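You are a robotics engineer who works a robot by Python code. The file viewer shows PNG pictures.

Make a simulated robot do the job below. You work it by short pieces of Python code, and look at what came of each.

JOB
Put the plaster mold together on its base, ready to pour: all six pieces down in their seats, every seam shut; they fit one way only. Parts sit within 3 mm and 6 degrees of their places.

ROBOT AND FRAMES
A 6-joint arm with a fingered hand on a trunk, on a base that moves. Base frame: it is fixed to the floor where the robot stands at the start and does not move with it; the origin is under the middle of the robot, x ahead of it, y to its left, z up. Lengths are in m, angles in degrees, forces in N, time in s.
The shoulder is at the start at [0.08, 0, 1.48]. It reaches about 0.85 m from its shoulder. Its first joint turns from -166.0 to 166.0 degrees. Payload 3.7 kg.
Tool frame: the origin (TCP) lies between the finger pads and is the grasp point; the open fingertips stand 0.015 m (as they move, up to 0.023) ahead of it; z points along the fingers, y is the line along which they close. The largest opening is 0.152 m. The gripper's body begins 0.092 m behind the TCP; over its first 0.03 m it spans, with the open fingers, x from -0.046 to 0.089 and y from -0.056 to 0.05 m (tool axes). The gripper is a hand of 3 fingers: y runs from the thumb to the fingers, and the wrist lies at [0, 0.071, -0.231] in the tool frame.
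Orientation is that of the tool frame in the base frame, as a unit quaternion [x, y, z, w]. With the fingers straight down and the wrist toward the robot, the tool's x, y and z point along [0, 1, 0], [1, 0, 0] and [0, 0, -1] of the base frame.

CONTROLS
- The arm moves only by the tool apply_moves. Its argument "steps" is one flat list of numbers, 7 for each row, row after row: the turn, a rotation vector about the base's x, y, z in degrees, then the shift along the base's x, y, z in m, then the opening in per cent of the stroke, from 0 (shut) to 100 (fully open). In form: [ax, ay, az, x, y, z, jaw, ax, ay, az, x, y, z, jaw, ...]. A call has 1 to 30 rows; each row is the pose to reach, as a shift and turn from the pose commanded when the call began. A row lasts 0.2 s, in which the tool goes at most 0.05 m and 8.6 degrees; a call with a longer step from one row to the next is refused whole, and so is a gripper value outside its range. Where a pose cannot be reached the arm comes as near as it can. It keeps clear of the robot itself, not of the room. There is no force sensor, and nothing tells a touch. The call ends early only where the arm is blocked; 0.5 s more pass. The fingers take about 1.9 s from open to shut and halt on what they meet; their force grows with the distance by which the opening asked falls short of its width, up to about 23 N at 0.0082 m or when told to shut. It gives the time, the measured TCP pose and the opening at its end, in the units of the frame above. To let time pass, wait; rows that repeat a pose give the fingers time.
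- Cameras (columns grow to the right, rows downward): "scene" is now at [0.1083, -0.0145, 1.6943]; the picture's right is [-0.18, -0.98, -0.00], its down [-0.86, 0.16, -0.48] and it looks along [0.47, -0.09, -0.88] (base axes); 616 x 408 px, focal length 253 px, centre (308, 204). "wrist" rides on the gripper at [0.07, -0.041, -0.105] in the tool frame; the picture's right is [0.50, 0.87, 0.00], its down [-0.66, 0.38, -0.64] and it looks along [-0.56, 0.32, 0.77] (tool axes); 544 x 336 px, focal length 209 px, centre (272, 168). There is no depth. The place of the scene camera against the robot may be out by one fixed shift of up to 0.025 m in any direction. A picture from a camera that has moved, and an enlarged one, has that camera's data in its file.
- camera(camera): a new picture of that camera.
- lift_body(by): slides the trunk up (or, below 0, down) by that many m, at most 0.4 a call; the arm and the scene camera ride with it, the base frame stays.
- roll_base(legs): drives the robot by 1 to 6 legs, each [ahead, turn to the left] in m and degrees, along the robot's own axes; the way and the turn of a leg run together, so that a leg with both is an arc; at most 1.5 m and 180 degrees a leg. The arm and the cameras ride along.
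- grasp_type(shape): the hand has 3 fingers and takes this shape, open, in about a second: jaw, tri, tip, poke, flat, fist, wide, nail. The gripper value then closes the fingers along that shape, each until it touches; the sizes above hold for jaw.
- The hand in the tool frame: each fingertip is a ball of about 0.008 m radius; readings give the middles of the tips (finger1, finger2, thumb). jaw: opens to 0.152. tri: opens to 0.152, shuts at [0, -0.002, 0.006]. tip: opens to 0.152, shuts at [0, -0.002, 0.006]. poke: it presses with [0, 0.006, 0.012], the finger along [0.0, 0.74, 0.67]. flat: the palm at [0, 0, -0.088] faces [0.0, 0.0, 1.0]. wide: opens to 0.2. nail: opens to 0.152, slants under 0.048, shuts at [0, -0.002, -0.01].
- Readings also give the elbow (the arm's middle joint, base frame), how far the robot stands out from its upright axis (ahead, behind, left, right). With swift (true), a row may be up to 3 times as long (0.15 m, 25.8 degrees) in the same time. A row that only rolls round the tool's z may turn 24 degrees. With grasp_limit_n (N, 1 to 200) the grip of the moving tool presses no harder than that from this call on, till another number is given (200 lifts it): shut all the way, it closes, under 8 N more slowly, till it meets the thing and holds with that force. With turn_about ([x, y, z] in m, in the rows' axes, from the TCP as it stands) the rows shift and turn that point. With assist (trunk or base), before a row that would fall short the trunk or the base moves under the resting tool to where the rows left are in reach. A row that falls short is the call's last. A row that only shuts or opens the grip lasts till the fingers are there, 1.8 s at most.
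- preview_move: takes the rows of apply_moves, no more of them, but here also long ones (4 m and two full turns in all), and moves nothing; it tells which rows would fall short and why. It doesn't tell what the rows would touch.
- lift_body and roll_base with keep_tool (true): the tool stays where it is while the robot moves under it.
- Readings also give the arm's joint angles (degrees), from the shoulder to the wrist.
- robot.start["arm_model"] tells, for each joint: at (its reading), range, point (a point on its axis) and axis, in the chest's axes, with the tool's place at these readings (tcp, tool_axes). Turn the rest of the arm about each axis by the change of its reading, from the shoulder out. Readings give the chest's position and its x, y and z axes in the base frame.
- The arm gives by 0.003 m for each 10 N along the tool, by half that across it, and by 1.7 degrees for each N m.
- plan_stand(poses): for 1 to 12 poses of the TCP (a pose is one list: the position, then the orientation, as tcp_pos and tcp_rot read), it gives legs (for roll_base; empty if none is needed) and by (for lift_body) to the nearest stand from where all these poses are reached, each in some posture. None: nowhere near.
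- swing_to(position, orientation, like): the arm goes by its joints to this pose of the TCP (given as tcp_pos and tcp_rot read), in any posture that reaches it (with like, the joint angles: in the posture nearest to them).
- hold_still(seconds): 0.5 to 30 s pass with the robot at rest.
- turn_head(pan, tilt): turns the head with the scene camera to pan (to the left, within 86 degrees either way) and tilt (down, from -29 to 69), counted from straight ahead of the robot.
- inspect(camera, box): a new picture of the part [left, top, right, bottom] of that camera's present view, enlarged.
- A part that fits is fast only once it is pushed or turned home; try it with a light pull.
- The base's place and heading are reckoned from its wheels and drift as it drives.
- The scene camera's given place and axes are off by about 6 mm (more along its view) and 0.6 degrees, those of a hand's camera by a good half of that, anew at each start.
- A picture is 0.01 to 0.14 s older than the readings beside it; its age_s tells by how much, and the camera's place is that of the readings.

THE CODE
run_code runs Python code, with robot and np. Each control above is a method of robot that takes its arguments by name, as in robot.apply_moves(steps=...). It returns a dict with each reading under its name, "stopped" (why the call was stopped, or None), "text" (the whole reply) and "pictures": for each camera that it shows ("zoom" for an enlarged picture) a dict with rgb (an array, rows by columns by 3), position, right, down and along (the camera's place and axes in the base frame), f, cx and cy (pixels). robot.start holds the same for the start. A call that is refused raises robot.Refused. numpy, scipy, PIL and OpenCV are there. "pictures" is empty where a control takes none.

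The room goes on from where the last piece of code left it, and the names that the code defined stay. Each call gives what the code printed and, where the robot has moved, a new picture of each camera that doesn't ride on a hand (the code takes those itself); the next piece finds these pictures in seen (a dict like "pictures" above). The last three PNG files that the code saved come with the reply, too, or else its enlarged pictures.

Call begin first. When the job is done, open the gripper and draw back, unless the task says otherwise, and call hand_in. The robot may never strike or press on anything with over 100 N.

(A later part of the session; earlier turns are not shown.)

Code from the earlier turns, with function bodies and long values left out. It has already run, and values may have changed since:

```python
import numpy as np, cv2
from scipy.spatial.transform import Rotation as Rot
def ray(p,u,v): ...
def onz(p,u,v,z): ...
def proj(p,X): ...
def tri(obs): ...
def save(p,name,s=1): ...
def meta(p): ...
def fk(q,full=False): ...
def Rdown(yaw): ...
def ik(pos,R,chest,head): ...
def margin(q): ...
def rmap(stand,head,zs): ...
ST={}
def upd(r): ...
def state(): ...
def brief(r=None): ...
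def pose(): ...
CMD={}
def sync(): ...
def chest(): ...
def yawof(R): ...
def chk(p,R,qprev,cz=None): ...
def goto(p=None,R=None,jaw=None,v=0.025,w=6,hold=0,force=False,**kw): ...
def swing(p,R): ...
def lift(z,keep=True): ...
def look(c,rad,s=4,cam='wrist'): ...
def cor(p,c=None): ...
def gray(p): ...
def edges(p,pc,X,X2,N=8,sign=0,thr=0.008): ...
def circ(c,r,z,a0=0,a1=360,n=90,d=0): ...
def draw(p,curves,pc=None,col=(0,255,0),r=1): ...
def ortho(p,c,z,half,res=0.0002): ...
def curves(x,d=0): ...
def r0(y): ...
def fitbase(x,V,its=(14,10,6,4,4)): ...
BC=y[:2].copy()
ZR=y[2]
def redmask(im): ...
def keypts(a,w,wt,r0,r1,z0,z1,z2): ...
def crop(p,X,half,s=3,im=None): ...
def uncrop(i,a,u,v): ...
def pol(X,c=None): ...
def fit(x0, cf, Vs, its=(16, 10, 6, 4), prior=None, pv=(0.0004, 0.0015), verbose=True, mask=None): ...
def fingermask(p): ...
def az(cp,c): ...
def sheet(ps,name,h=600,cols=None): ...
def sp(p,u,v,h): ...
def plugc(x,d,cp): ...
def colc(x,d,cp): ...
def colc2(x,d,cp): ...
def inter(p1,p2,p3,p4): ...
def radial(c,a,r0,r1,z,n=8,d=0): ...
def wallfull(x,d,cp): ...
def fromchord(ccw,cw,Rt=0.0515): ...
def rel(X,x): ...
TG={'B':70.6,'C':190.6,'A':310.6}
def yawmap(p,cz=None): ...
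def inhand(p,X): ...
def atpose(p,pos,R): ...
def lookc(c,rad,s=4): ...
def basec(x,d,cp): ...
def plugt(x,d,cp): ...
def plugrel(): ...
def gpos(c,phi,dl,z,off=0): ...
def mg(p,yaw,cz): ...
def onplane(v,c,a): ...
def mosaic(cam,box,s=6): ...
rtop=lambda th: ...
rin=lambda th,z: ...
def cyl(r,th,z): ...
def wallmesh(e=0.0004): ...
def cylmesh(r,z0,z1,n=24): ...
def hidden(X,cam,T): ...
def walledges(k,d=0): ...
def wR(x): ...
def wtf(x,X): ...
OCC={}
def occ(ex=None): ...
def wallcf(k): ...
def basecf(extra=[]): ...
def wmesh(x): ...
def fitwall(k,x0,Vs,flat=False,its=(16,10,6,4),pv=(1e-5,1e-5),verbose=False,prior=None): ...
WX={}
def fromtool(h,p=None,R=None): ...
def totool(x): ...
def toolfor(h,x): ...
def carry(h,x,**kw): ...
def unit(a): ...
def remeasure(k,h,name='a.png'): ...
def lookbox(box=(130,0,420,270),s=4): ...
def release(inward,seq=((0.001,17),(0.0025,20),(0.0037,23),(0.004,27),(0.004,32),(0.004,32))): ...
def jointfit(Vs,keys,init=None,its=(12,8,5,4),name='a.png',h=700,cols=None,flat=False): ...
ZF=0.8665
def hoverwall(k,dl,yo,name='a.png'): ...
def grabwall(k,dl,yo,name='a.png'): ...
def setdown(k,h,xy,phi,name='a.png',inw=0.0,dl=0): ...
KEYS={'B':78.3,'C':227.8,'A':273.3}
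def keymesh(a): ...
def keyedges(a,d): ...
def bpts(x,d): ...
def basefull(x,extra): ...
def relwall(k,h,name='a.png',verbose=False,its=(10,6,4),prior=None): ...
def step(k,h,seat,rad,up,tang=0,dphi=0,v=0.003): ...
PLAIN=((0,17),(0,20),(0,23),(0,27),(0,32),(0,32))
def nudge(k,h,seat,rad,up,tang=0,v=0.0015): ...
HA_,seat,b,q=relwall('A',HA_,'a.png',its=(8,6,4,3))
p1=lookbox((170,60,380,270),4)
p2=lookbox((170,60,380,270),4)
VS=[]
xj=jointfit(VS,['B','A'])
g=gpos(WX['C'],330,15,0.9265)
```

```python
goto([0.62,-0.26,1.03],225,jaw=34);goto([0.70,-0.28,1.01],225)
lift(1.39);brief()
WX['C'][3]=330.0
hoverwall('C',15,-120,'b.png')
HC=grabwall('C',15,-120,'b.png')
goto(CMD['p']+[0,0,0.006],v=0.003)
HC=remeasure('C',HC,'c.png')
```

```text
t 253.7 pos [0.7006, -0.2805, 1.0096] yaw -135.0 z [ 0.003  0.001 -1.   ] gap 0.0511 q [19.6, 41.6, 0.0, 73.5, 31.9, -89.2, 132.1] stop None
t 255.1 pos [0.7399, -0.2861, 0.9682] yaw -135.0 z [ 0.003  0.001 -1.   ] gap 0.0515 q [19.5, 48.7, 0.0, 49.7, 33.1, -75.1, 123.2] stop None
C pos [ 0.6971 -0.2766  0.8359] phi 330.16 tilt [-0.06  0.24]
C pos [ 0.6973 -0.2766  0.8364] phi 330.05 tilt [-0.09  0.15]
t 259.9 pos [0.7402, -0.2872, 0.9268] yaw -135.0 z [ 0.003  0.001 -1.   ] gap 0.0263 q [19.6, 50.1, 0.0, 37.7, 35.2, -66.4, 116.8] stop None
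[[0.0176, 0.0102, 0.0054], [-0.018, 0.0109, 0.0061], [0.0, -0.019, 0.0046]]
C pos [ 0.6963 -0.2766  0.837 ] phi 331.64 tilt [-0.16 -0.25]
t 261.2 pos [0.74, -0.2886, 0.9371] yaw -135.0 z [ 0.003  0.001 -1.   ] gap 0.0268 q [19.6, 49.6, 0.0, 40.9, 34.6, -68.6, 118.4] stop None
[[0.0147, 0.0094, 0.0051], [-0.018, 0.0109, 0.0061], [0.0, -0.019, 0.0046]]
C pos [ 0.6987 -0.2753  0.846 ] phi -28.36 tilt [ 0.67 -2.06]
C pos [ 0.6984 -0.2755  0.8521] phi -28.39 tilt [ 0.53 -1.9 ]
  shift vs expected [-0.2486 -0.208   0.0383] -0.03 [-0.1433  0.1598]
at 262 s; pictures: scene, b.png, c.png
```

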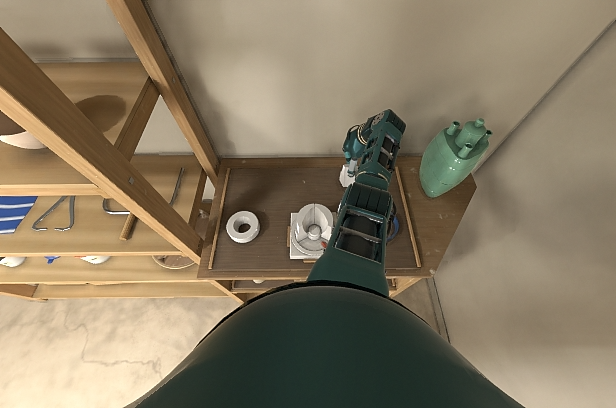

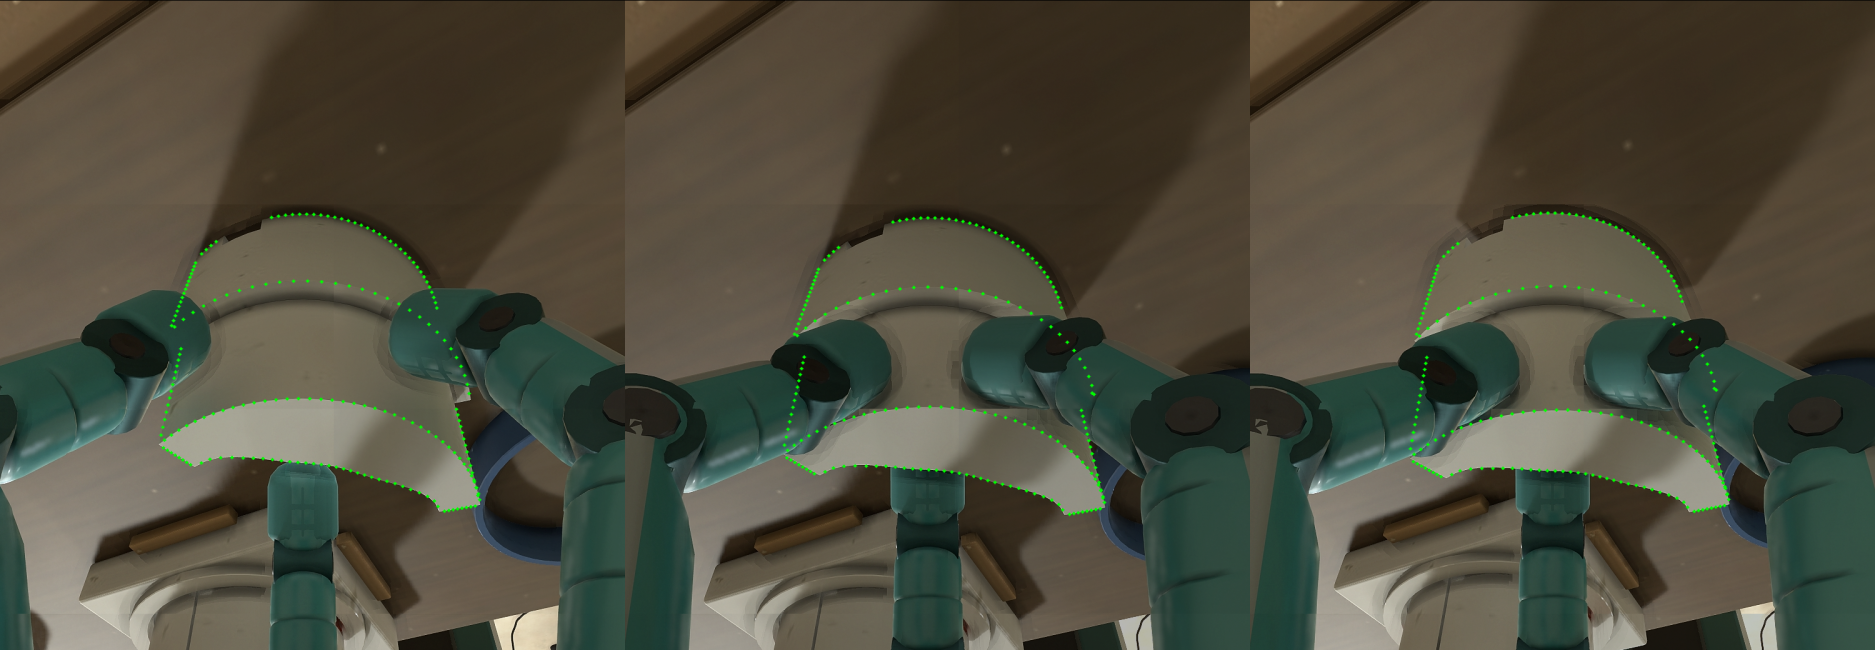

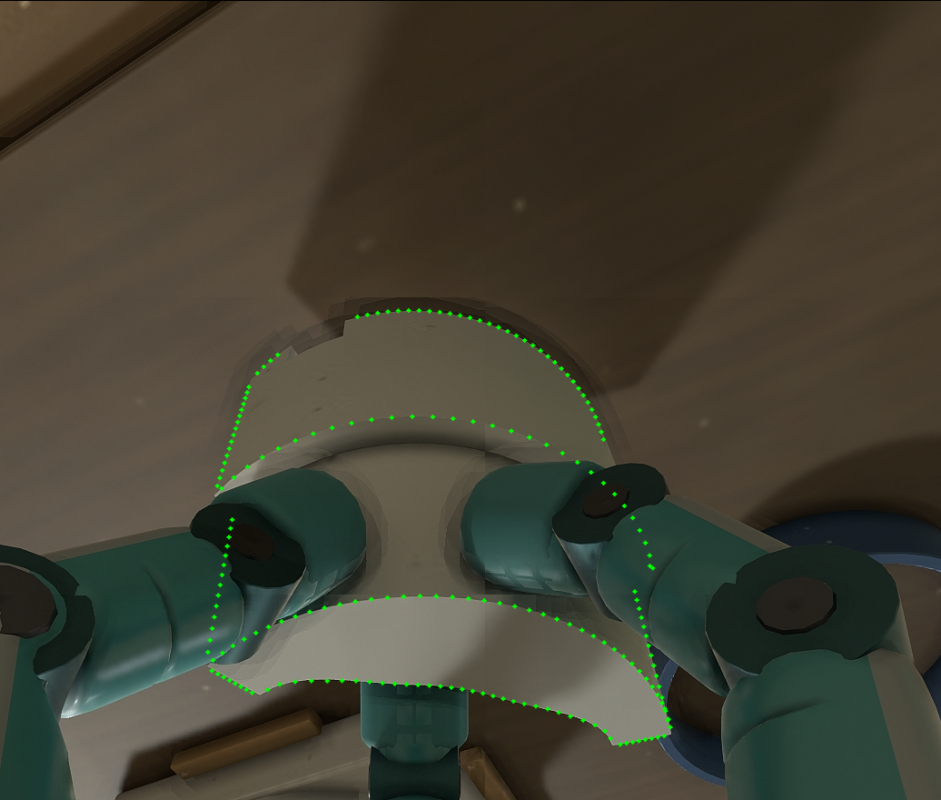

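```python
ZT=0.8372
spot=np.array([0.657,-0.11])
carry(HC,[0.68,-0.19,0.853,320,0,0],v=0.01,w=4)
carry(HC,[*spot,0.851,309,0,0],v=0.01,w=4);brief()
setdown('C',HC,spot,309,'b.png',dl=15)
WX['C'][3]%=360
goto(CMD['p']+[0,0,0.005])
hoverwall('C',-15,0,'a.png')
```

```text
t 266.3 pos [0.6937, -0.1371, 0.942] yaw -157.7 z [-0.034  0.003 -0.999] gap 0.0272 q [0.4, 36.0, 0.0, 69.3, 9.5, -68.2, 166.6] stop None
C pos [ 0.6561 -0.1093  0.8438] phi -50.74 tilt [0.41 0.55]
t 268.5 pos [0.6928, -0.1368, 0.9269] yaw -157.6 z [-0.021 -0.003 -1.   ] gap 0.0268 q [0.2, 34.9, 0.0, 67.9, 9.2, -65.0, 166.2] stop None
[[0.0147, 0.0094, 0.0051], [-0.0183, 0.0111, 0.0057], [0.0, -0.019, 0.0046]]
C pos [ 0.6565 -0.1099  0.836 ] phi -51.10 tilt [0.07 0.4 ]
t 270.6 pos [0.6942, -0.1378, 0.9261] yaw -157.6 z [-0.023 -0.002 -1.   ] gap 0.0503 q [0.2, 35.0, 0.0, 67.6, 9.2, -65.0, 166.2] stop None
[[0.0285, 0.0174, 0.0061], [-0.0288, 0.0161, 0.0063], [-0.0001, -0.0334, 0.0061]]
C pos [ 0.6564 -0.1096  0.8361] phi -51.60 tilt [0.03 0.07]
release moved it: rad -0.3 tang 0.1
t 276.4 pos [0.6735, -0.1484, 0.9673] yaw -66.3 z [ 0.004  0.001 -1.   ] gap 0.0516 q [6.5, 50.3, 0.0, 46.0, 39.2, -107.8, 78.1] stop None
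C pos [ 0.656  -0.1116  0.8366] phi 308.32 tilt [-0.05  0.01]
at 276 s; pictures: scene, b.png, a.png
```

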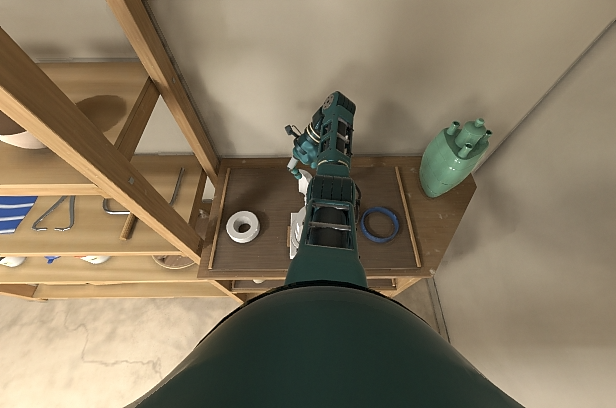

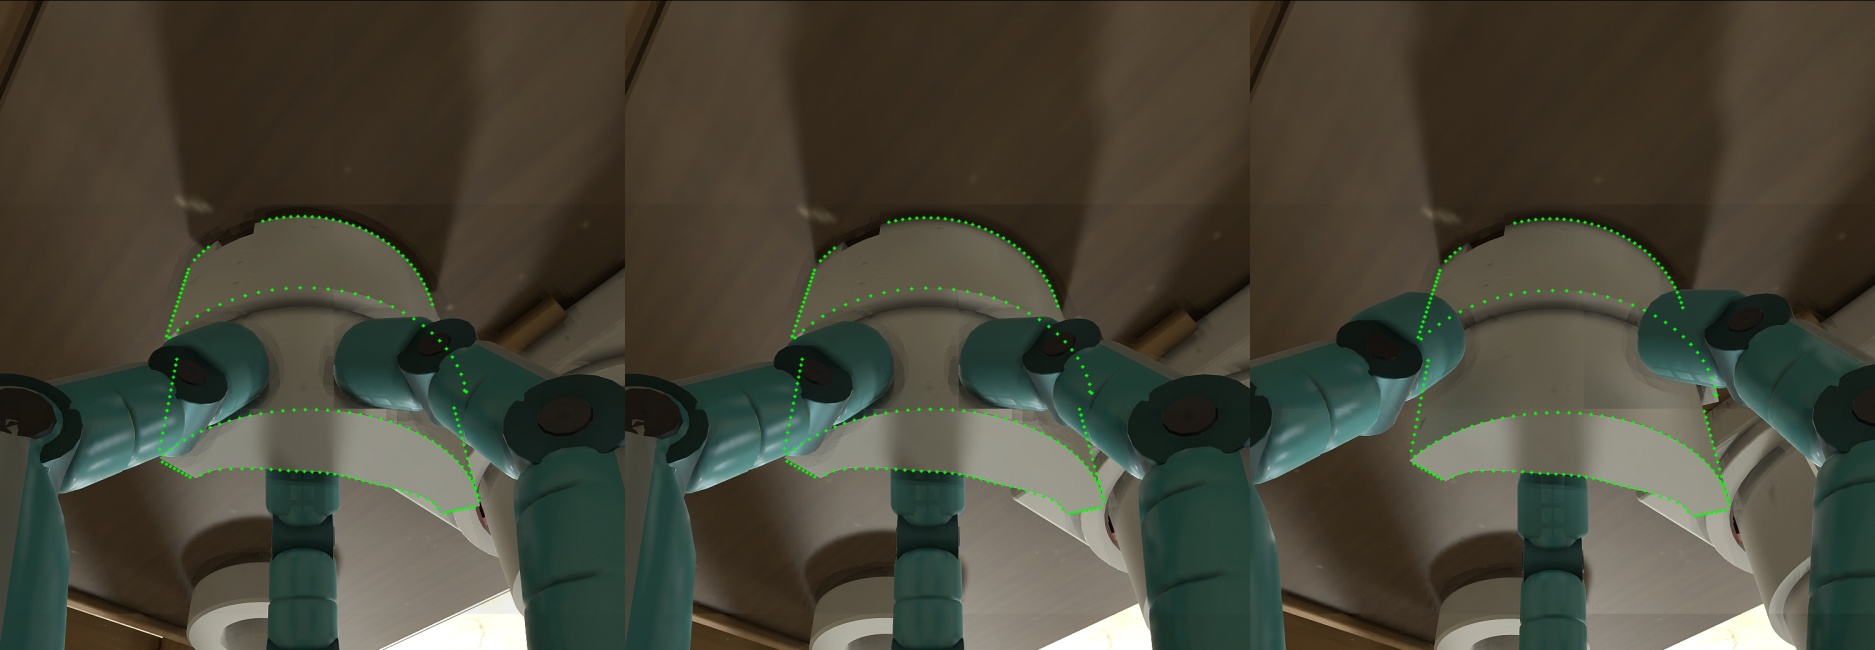

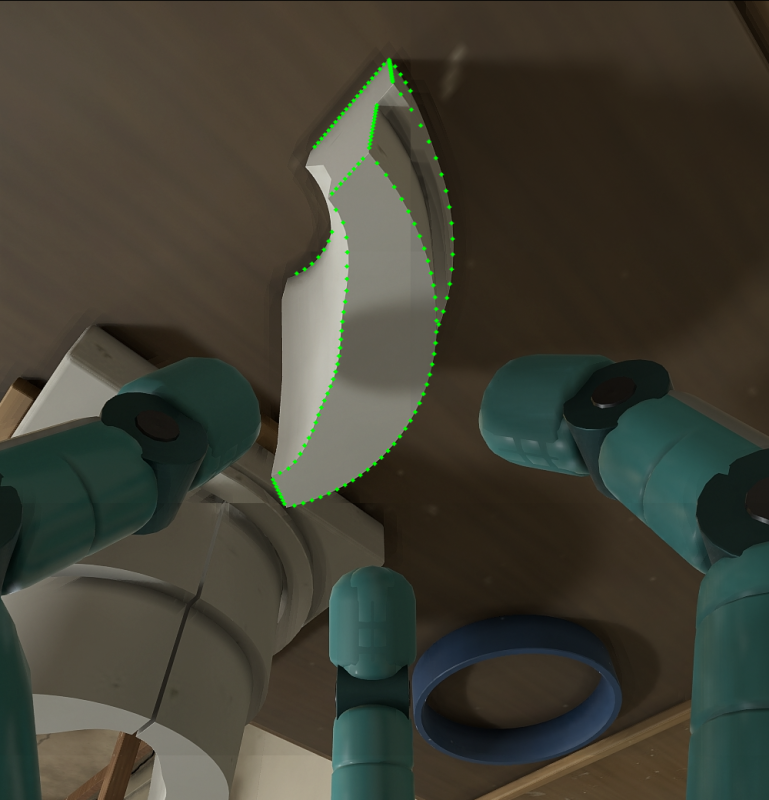

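```python
HC=grabwall('C',-15,0,'b.png')
goto(CMD['p']+[0,0,0.005],v=0.003)
HC=remeasure('C',HC,'c.png')
carry(HC,[0.705,-0.11,0.85,224,0,0],v=0.008,w=4);brief()
setdown('C',HC,np.array([0.705,-0.11]),224,'a.png',dl=-15)
```

```text
C pos [ 0.6568 -0.1109  0.8363] phi 308.38 tilt [ 0.01 -0.12]
t 281.2 pos [0.6733, -0.1518, 0.9268] yaw -66.5 z [ 0.002  0.    -1.   ] gap 0.0264 q [6.8, 51.7, 0.0, 34.4, 37.7, -99.9, 71.5] stop None
[[0.0164, 0.0094, 0.0051], [-0.0148, 0.0082, 0.0047], [-0.0001, -0.0206, 0.0064]]
C pos [ 0.657  -0.1114  0.8361] phi 309.00 tilt [-1.   -0.75]
t 282.5 pos [0.6736, -0.1515, 0.9369] yaw -66.6 z [ 0.    -0.002 -1.   ] gap 0.0252 q [6.8, 51.2, 0.0, 37.8, 37.9, -102.1, 73.3] stop None
[[0.0151, 0.0091, 0.0051], [-0.0148, 0.0082, 0.0047], [0.0006, -0.0223, 0.0054]]
C pos [ 0.654  -0.114   0.8449] phi -49.27 tilt [-2.97  0.6 ]
C pos [ 0.654  -0.1138  0.8499] phi -49.27 tilt [-2.87  0.61]
  shift vs expected [-0.0068  0.1343  0.0586] -0.0 [0.1038 0.0099]
t 288.3 pos [0.6631, -0.1316, 0.9409] yaw -153.5 z [ 0.05  -0.007 -0.999] gap 0.0265 q [-1.1, 27.1, 0.0, 83.9, 10.1, -69.8, 163.5] stop None
C pos [ 0.7055 -0.1096  0.8438] phi -136.03 tilt [ 0.41 -0.39]
t 290.5 pos [0.663, -0.1311, 0.9272] yaw -153.2 z [ 0.042 -0.019 -0.999] gap 0.0266 q [-1.3, 27.0, 0.0, 81.2, 9.7, -67.6, 163.1] stop None
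[[0.0151, 0.0091, 0.0051], [-0.0148, 0.0082, 0.0047], [0.0006, -0.0223, 0.0054]]
C pos [ 0.7055 -0.1099  0.836 ] phi -136.00 tilt [ 0.05 -0.33]
t 292.7 pos [0.6629, -0.1302, 0.9248] yaw -153.2 z [ 0.042 -0.019 -0.999] gap 0.0508 q [-1.3, 27.0, 0.0, 81.0, 9.7, -67.4, 163.1] stop None
[[0.0289, 0.0171, 0.0058], [-0.0288, 0.0173, 0.0059], [0.0004, -0.0336, 0.0059]]
C pos [ 0.7054 -0.11    0.8367] phi -136.02 tilt [-0.1  -0.08]
release moved it: rad 0.1 tang 0.1
at 294 s; pictures: scene, b.png, c.png, a.png
```

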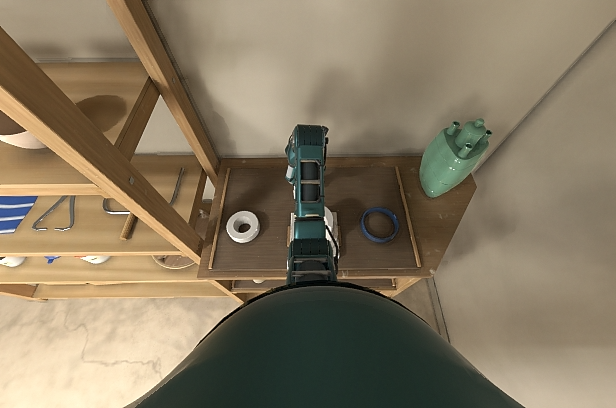

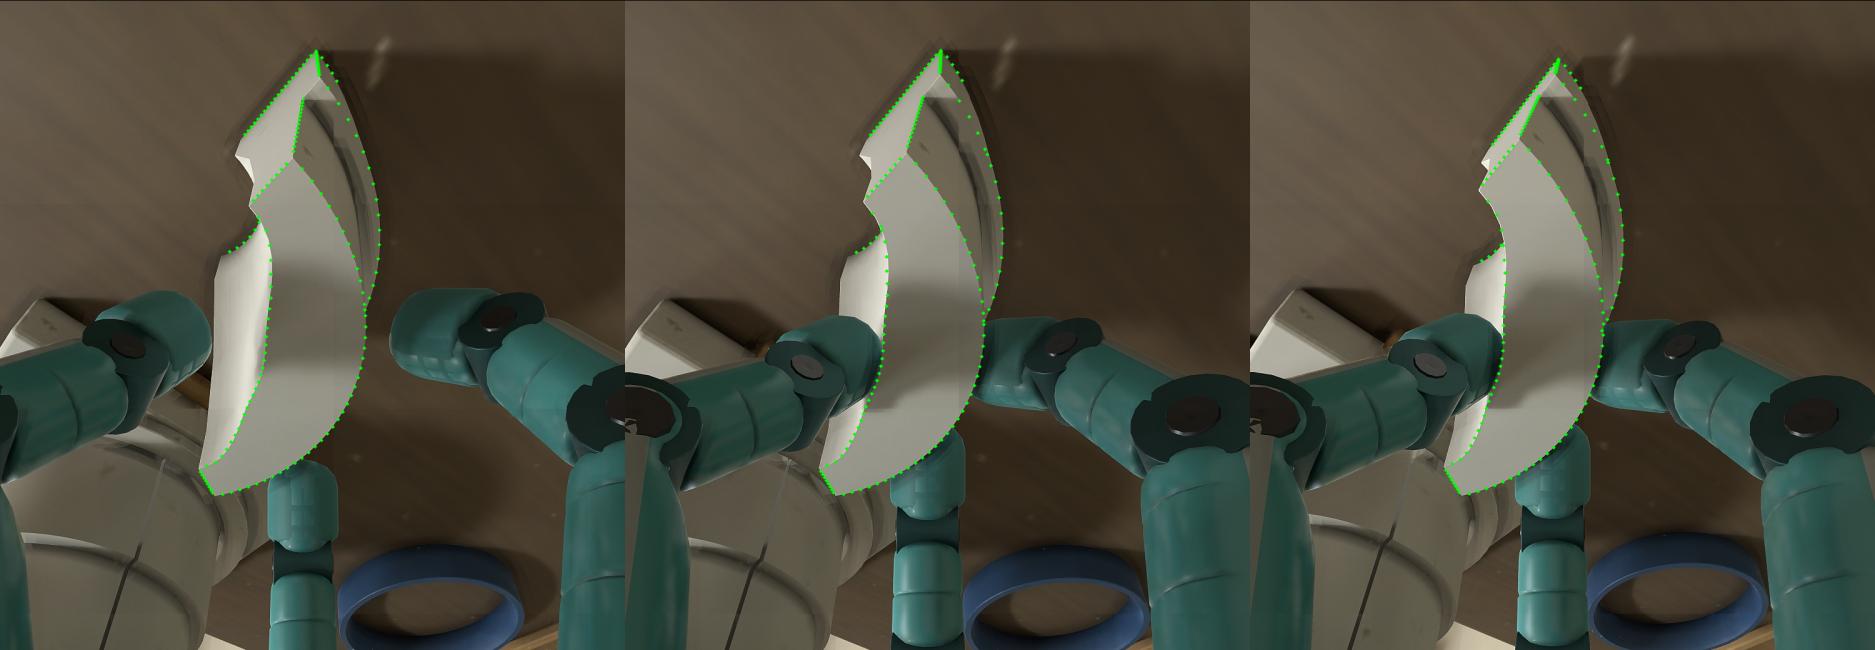

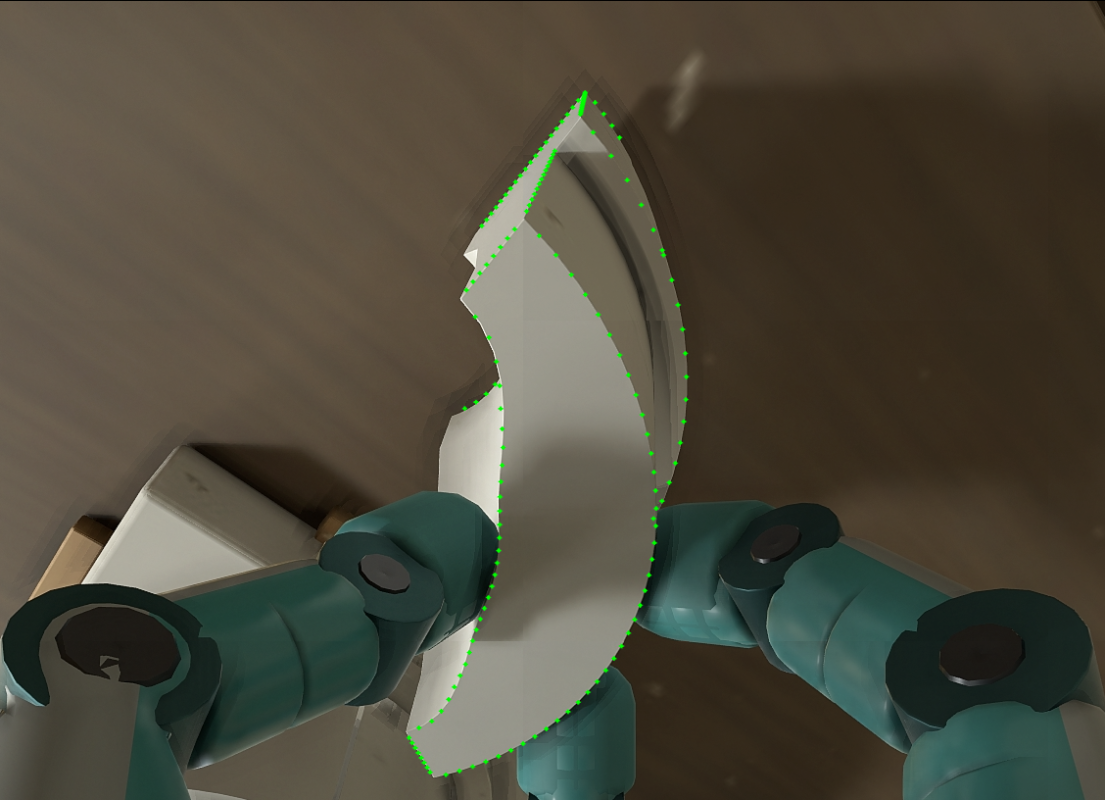

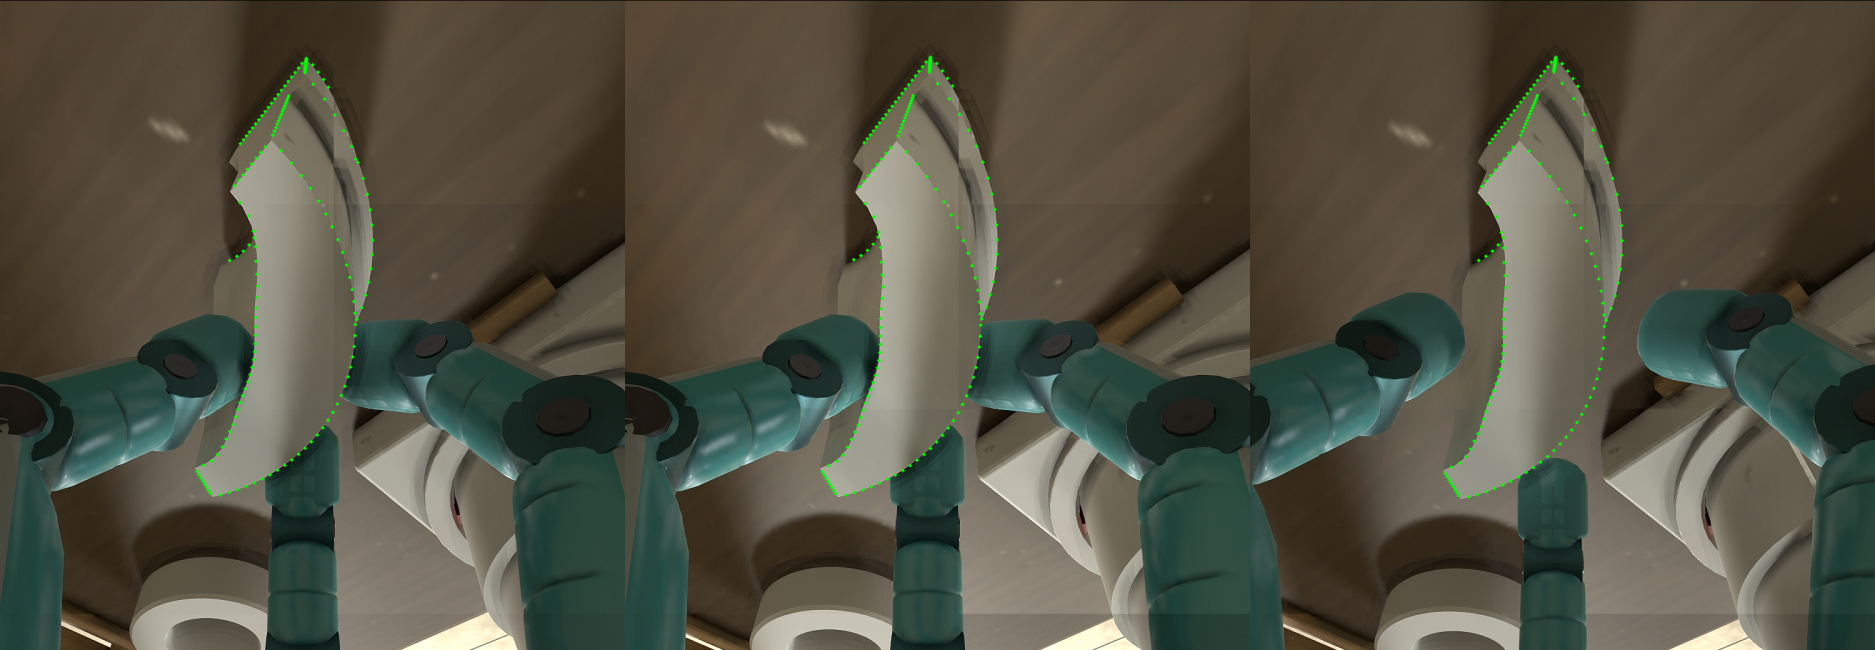

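```python
WX['C'][3]%=360
hoverwall('C',10,0,'b.png')
HC=grabwall('C',10,0,'b.png')
goto(CMD['p']+[0,0,0.02],v=0.005)
HC=remeasure('C',HC,'c.png')
for xx in ([0.70,-0.11,0.985,224,0,0],[0.6,-0.16,0.985,205,0,0],[*(BC+0.018*unit(190.6)),0.985,190.6,0,0],[*(BC+0.018*unit(190.6)),0.93,190.6,0,0],[*(BC+0.018*unit(190.6)),0.895,190.6,0,0],[*BC,0.866,190.6,0,0]):
    p_,R_=toolfor(HC,np.array(xx));qq=chk(p_,R_,np.array(ST['joint angles']),1.478);print(p_,round(yawof(R_),1),qq,margin(qq))
```

```text
t 295.7 pos [0.6808, -0.1463, 0.966] yaw -126.0 z [ 0.002 -0.001 -1.   ] gap 0.0526 q [4.8, 36.1, 0.0, 74.2, 29.3, -82.5, 134.4] stop None
C pos [ 0.7045 -0.1112  0.837 ] phi 224.09 tilt [-0.3   0.18]
C pos [ 0.7047 -0.1111  0.8362] phi 224.34 tilt [-0.29  0.15]
t 300.9 pos [0.6787, -0.1456, 0.9274] yaw -126.1 z [ 0.003  0.001 -1.   ] gap 0.026 q [4.9, 34.6, 0.0, 68.2, 30.0, -76.0, 130.7] stop None
[[0.0154, 0.0089, 0.005], [-0.0142, 0.0087, 0.0056], [0.0, -0.0222, 0.0054]]
C pos [ 0.7044 -0.1101  0.8362] phi 225.81 tilt [-0.93  0.66]
t 302.2 pos [0.68, -0.1451, 0.9368] yaw -126.1 z [-0.001 -0.002 -1.   ] gap 0.0264 q [4.8, 34.9, 0.0, 69.9, 29.7, -77.7, 131.7] stop None
[[0.0154, 0.0089, 0.005], [-0.0142, 0.0087, 0.0056], [0.0, -0.0222, 0.0054]]
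C pos [ 0.7041 -0.1107  0.8458] phi -134.01 tilt [-1.46  0.86]
C pos [ 0.704  -0.1105  0.8657] phi -133.98 tilt [-1.33  0.89]
  shift vs expected [-0.1001  0.1925 -0.0342] 0.03 [0.1362 0.0273]
[ 0.6722 -0.147   1.0745] 232.1 [  5.2504  34.6363   0.      81.9863  29.4676 -86.3173 138.5751] 28.682737218165713
[ 0.5617 -0.1859  1.0745] 213.1 [  6.9659  15.1804   0.     115.8224  19.6691 -93.3658 157.5689] 14.43105865395512
[ 0.4555 -0.2078  1.0745] 198.7 [  6.717   -1.738    0.     138.665   10.4525 -96.3209 169.3114] 2.688611191623579
[ 0.4555 -0.2078  1.0195] 198.7 [  6.717   -7.475    0.     130.4354  10.4769 -82.5843 166.7806] 5.219407846782474
[ 0.4555 -0.2078  0.9845] 198.7 [  6.717   -9.787    0.     124.4382  10.7893 -74.4173 165.2173] 6.782686034066671
[ 0.4732 -0.2044  0.9555] 198.7 [  6.1622  -7.974    0.     116.2683  10.8185 -68.0762 164.4951] 7.504923429708924
at 304 s; pictures: scene, b.png, c.png
```

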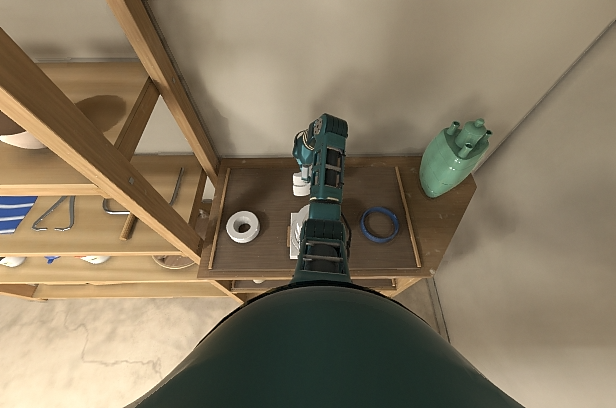

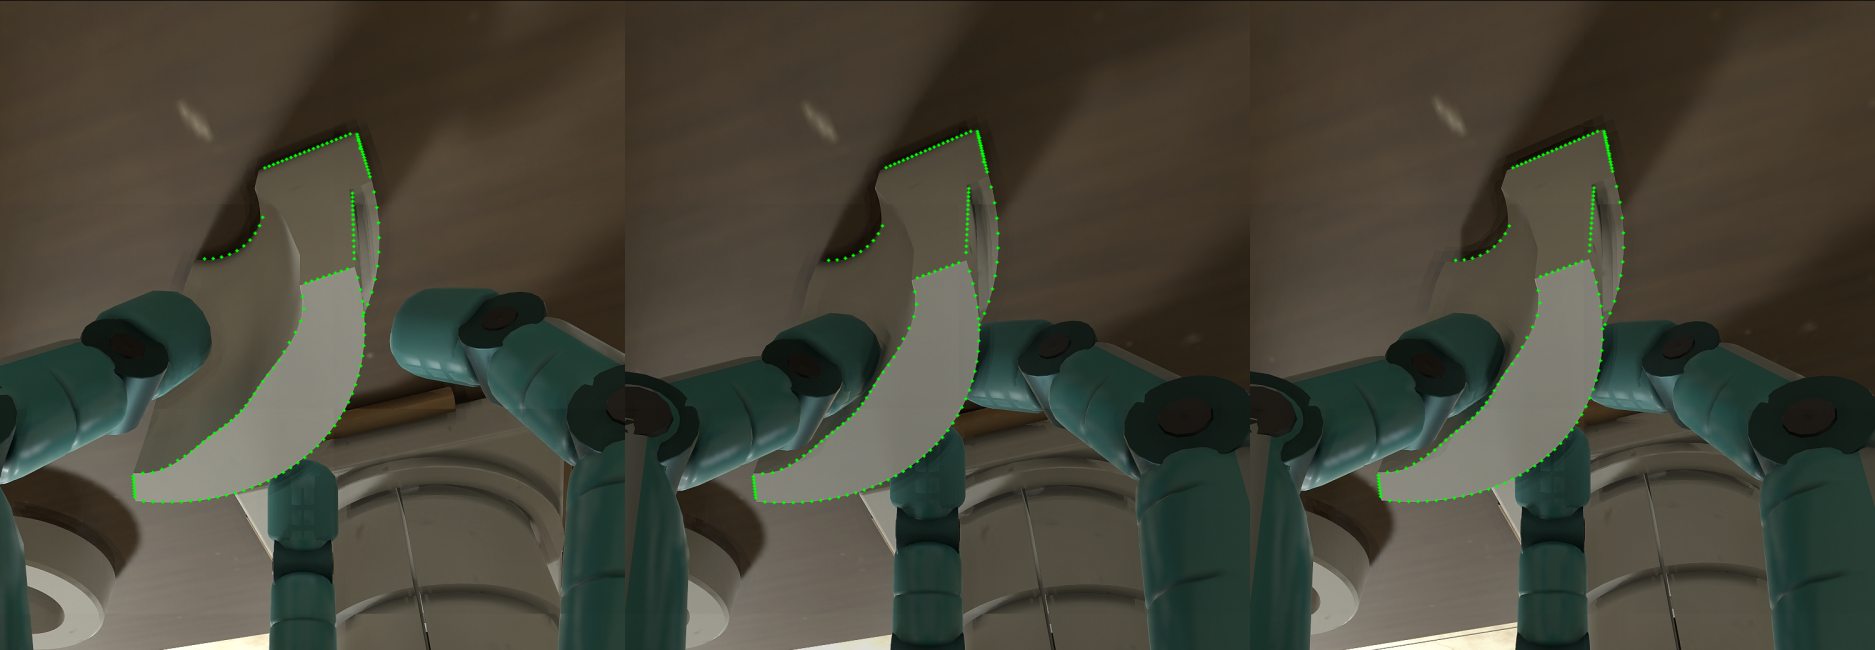

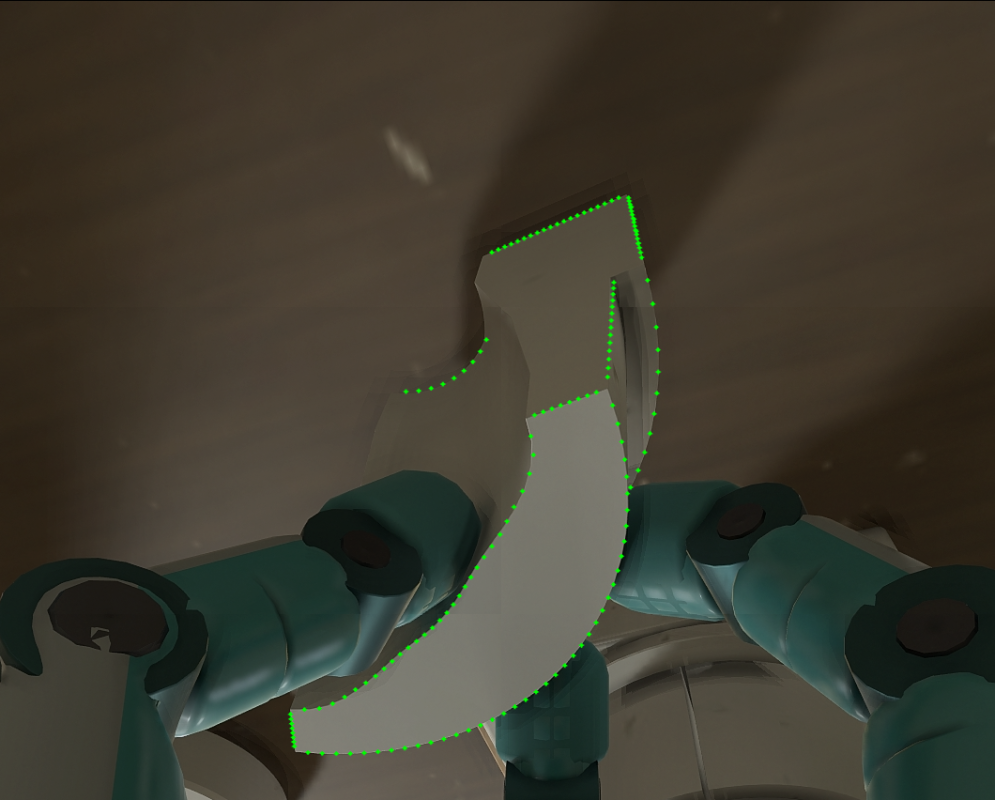

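```python
lift(1.478,keep=False);brief();print(ST['chest position'])
carry(HC,[0.70,-0.11,0.987,224,0,0],v=0.01)
def preview(ps):
    rows=[]
    for pp,RR in ps: rows+=list(np.degrees((RR*CMD['R'].inv()).as_rotvec()))+list(pp-CMD['p'])+[CMD['j']]
    print(robot.preview_move(steps=[float(v) for v in rows])['text'])
way=[[0.6,-0.16,0.987,205,0,0],[*(BC+0.015*unit(190.6)),0.987,192,0,0],[*(BC+0.015*unit(190.6)),0.93,190.6,0,0],[*(BC+0.015*unit(190.6)),0.895,190.6,0,0],[*BC,0.866,190.6,0,0]]
preview([toolfor(HC,np.array(w)) for w in way])
```

```text
t 305.1 pos [0.6786, -0.1467, 1.0413] yaw -126.1 z [-0.001 -0.002 -1.   ] gap 0.027 q [4.8, 35.4, 0.0, 73.7, 29.3, -81.5, 133.9] stop None
[0.0756, -0.2565, 1.4766]
every row is in reach
fingertips at the last pose, as now bent (base frame): [[0.469, -0.221, 0.95], [0.46, -0.192, 0.95], [0.494, -0.196, 0.95]]
at 306 s; pictures: scene
```

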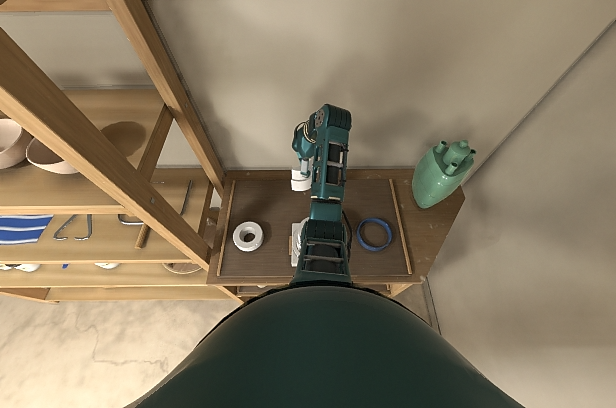

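```python
HC=remeasure('C',HC,'c.png')
carry(HC,way[0],v=0.012,w=3);carry(HC,way[1],v=0.012,w=3);brief()
HC,seat,b,q=relwall('C',HC,'a.png',its=(12,8,6,4,3),verbose=True)
```

```text
C pos [ 0.7002 -0.1095  0.9875] phi -136.09 tilt [ 0.43 -0.14]
  shift vs expected [0.1828 0.5217 0.4528] -0.09 [ 0.4289 -0.1396]
t 311.2 pos [0.4596, -0.2082, 1.0771] yaw -159.8 z [ 0.022  0.007 -1.   ] gap 0.0273 q [7.1, -0.1, 0.0, 138.2, 11.6, -98.1, 168.1] stop None
fit [   0.5021   -0.1917    0.9869 -167.9427   -0.0003   -0.0013]
  view 0 n [132] mad [0.4] dp mm [-0.  0. -0. -0. -0.  0.]
C pos [ 0.5021 -0.1917  0.9869] phi -167.94 tilt [-0.02 -0.08]
fit [ 0.5159 -0.1904  0.8738  0.0004  0.0002  0.3202]
  view 0 n [69] mad [0.2] dp mm [-0. -0.  0. -0. -0.  0.]
base [ 0.5159 -0.1904  0.8738] [0.02 0.01] 0.32 | piece: radial 13.8 tang -1.2 up 119.9 mm, dphi 1.14 tilt rel [-0.04 -0.08]
at 311 s; pictures: scene, c.png, a.png
```

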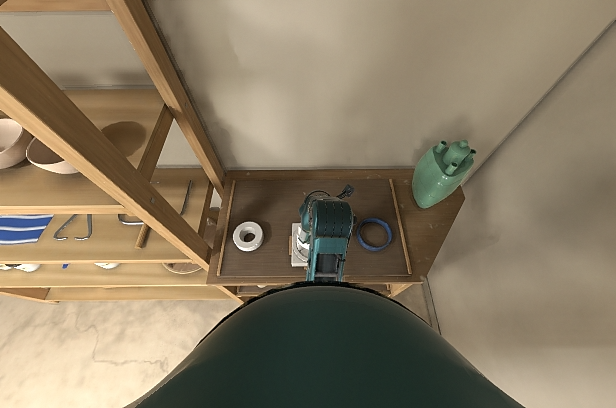

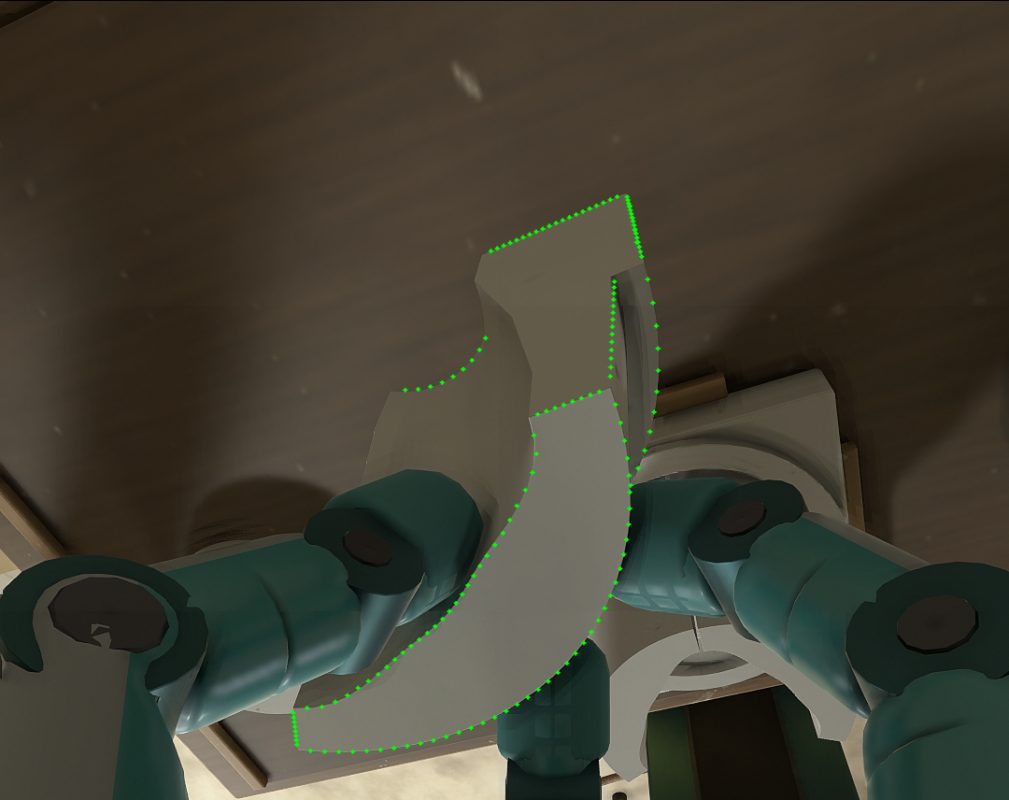

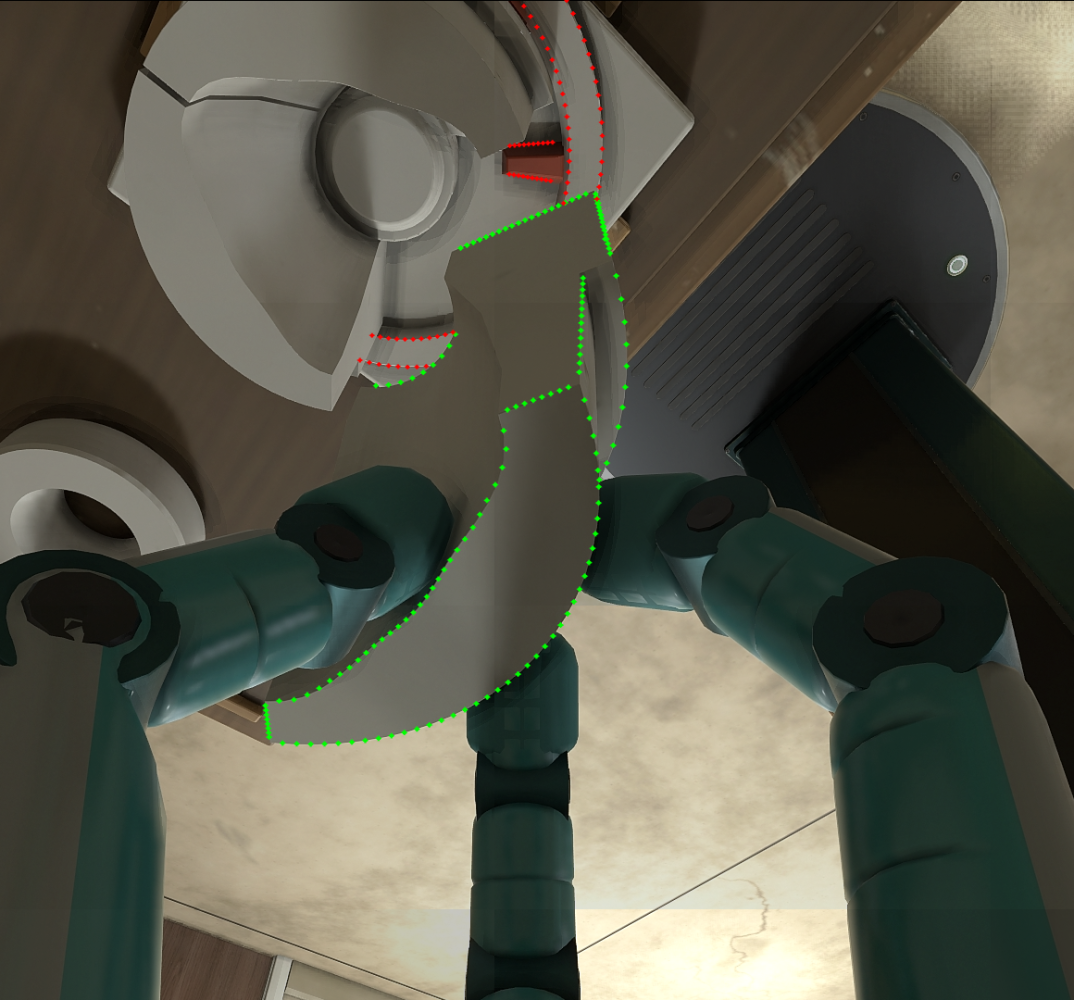

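```python
src18='''
REFW={}
def refpts(x,d,keys):
    out=[bpts(x,d)]
    Rb=Rot.from_rotvec([x[3],x[4],0]).as_matrix()@Rot.from_euler('z',x[5],degrees=True).as_matrix()
    for k in keys:
        E=walledges(k,d)[walledges(k,0)[:,2]>0.054]
        out.append((wtf(REFW[k],E)-[0,0,ZR-ZF])@Rb.T+x[:3])
    return np.vstack(out)
def refcf(keys,extra):
    cache={}
    def cf(x,d,cp):
        key=(cp[0].tobytes(),cp[1].tobytes())
        if key not in cache:
            b=cp[1];Rb=Rot.from_rotvec([b[3],b[4],0]).as_matrix()@Rot.from_euler('z',b[5],degrees=True).as_matrix()
            O=[OCC['plug']]+list(extra)+[(m-[0,0,ZR-ZF])@Rb.T+b[:3] for m in [keymesh(a) for a in KEYS.values()]+[wmesh(REFW[k]) for k in keys]]
            cache[key]=~hidden(refpts(b,0,keys),cp[0],np.vstack(O))
        return [refpts(x,d,keys)[cache[key]]]
    return cf
def relwall2(k,h,keys,name='a.png',its=(6,4,3),prior=[.001,.001,.001,1,.006,.006]):
    x0=fromtool(h);q=lookbox((100,0,400,260))
    x,ims=fitwall(k,x0,[q],its=its,prior=prior)
    b,im=fit(np.r_[BC-[.001,0.001],ZR,0,0,0],refcf(keys,[wmesh(x)]),[q],its=(16,10,6,4),pv=(1e-5,1e-5),prior=[.003,.003,.002,.004,.004,.6],verbose=True)
    seat=np.r_[b[:2],b[2]-(ZR-ZF),b[5]];d=x[:3]-seat[:3];e=unit(TG[k]);t=unit(TG[k]+90)
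    print('base',b[:3],np.degrees(b[3:5]).round(2),b[5].round(2),'| piece: radial %.1f tang %.1f up %.1f mm, dphi %.2f'%(d[:2]@e*1000,d[:2]@t*1000,d[2]*1000,(x[3]-TG[k]-b[5]+180)%360-180),'tilt rel',np.degrees(x[4:6]-b[3:5]).round(2))
    q2=dict(q);q2['rgb']=ims[0];pc=cor(q)
    sheet([draw(q2,refcf(keys,[wmesh(x)])(b,0,(pc['position'],b)),col=(255,0,0),r=2)],name,1000)
    return totool(x),seat,b,q
'''
exec(src18)
for i,k in enumerate(['B','A']):
    y=xj[3+6*i:9+6*i];top=wtf(np.r_[y[:3],TG[k]+y[3],y[4:]],np.array([[0,0,.08]]))[0]
    REFW[k]=np.r_[top[:2],-0.0003,TG[k]+y[3],0,0]
print(REFW)
step('C',HC,seat,0.012,0.105,dphi=0.5,v=0.005)
step('C',HC,seat,0.012,0.05,v=0.008)
HC,seat,b,q=relwall2('C',HC,['A','B'],'b.png')
step('C',HC,seat,0.009,0.022,v=0.005)
HC,seat,b,q=relwall2('C',HC,['A','B'],'a.png')
```

```text
{'B': array([ 0.0003,  0.0001, -0.0003, 70.7862,  0.    ,  0.    ]), 'A': array([  0.    ,  -0.0008,  -0.0003, 310.7468,   0.    ,   0.    ])}
t 312.5 pos [0.462, -0.2085, 1.0608] yaw -160.2 z [ 0.013  0.005 -1.   ] gap 0.0273 q [7.2, -1.6, 0.0, 135.8, 11.2, -94.4, 167.7] stop None
t 314.4 pos [0.4613, -0.2061, 1.0069] yaw -160.7 z [ 0.021  0.005 -1.   ] gap 0.0274 q [6.9, -7.1, 0.0, 127.4, 10.8, -80.4, 165.6] stop None
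C pos [ 0.5041 -0.1926  0.9169] phi -169.00 tilt [-0.06  0.07]
fit [ 0.5148 -0.1901  0.8731  0.0002  0.0005 -0.2008]
  view 0 n [205] mad [0.5] dp mm [-0. -0. -0.  0. -0. -0.]
base [ 0.5148 -0.1901  0.8731] [0.01 0.03] -0.2 | piece: radial 11.0 tang 0.5 up 50.6 mm, dphi 0.60 tilt rel [-0.07  0.04]
t 316.1 pos [0.4617, -0.2069, 0.9779] yaw -161.2 z [ 0.018  0.004 -1.   ] gap 0.0273 q [6.4, -8.5, 0.0, 122.3, 10.5, -73.9, 165.2] stop None
C pos [ 0.5059 -0.1924  0.8883] phi -169.58 tilt [-0.25  0.1 ]
fit [ 0.516  -0.1898  0.8728  0.0012 -0.001  -0.3517]
  view 0 n [162] mad [0.6] dp mm [ 0.  0. -0. -0.  0.  0.]
base [ 0.516  -0.1898  0.8728] [ 0.07 -0.06] -0.35 | piece: radial 10.4 tang 0.6 up 22.4 mm, dphi 0.17 tilt rel [-0.32  0.15]
at 316 s; pictures: scene, b.png, a.png
```

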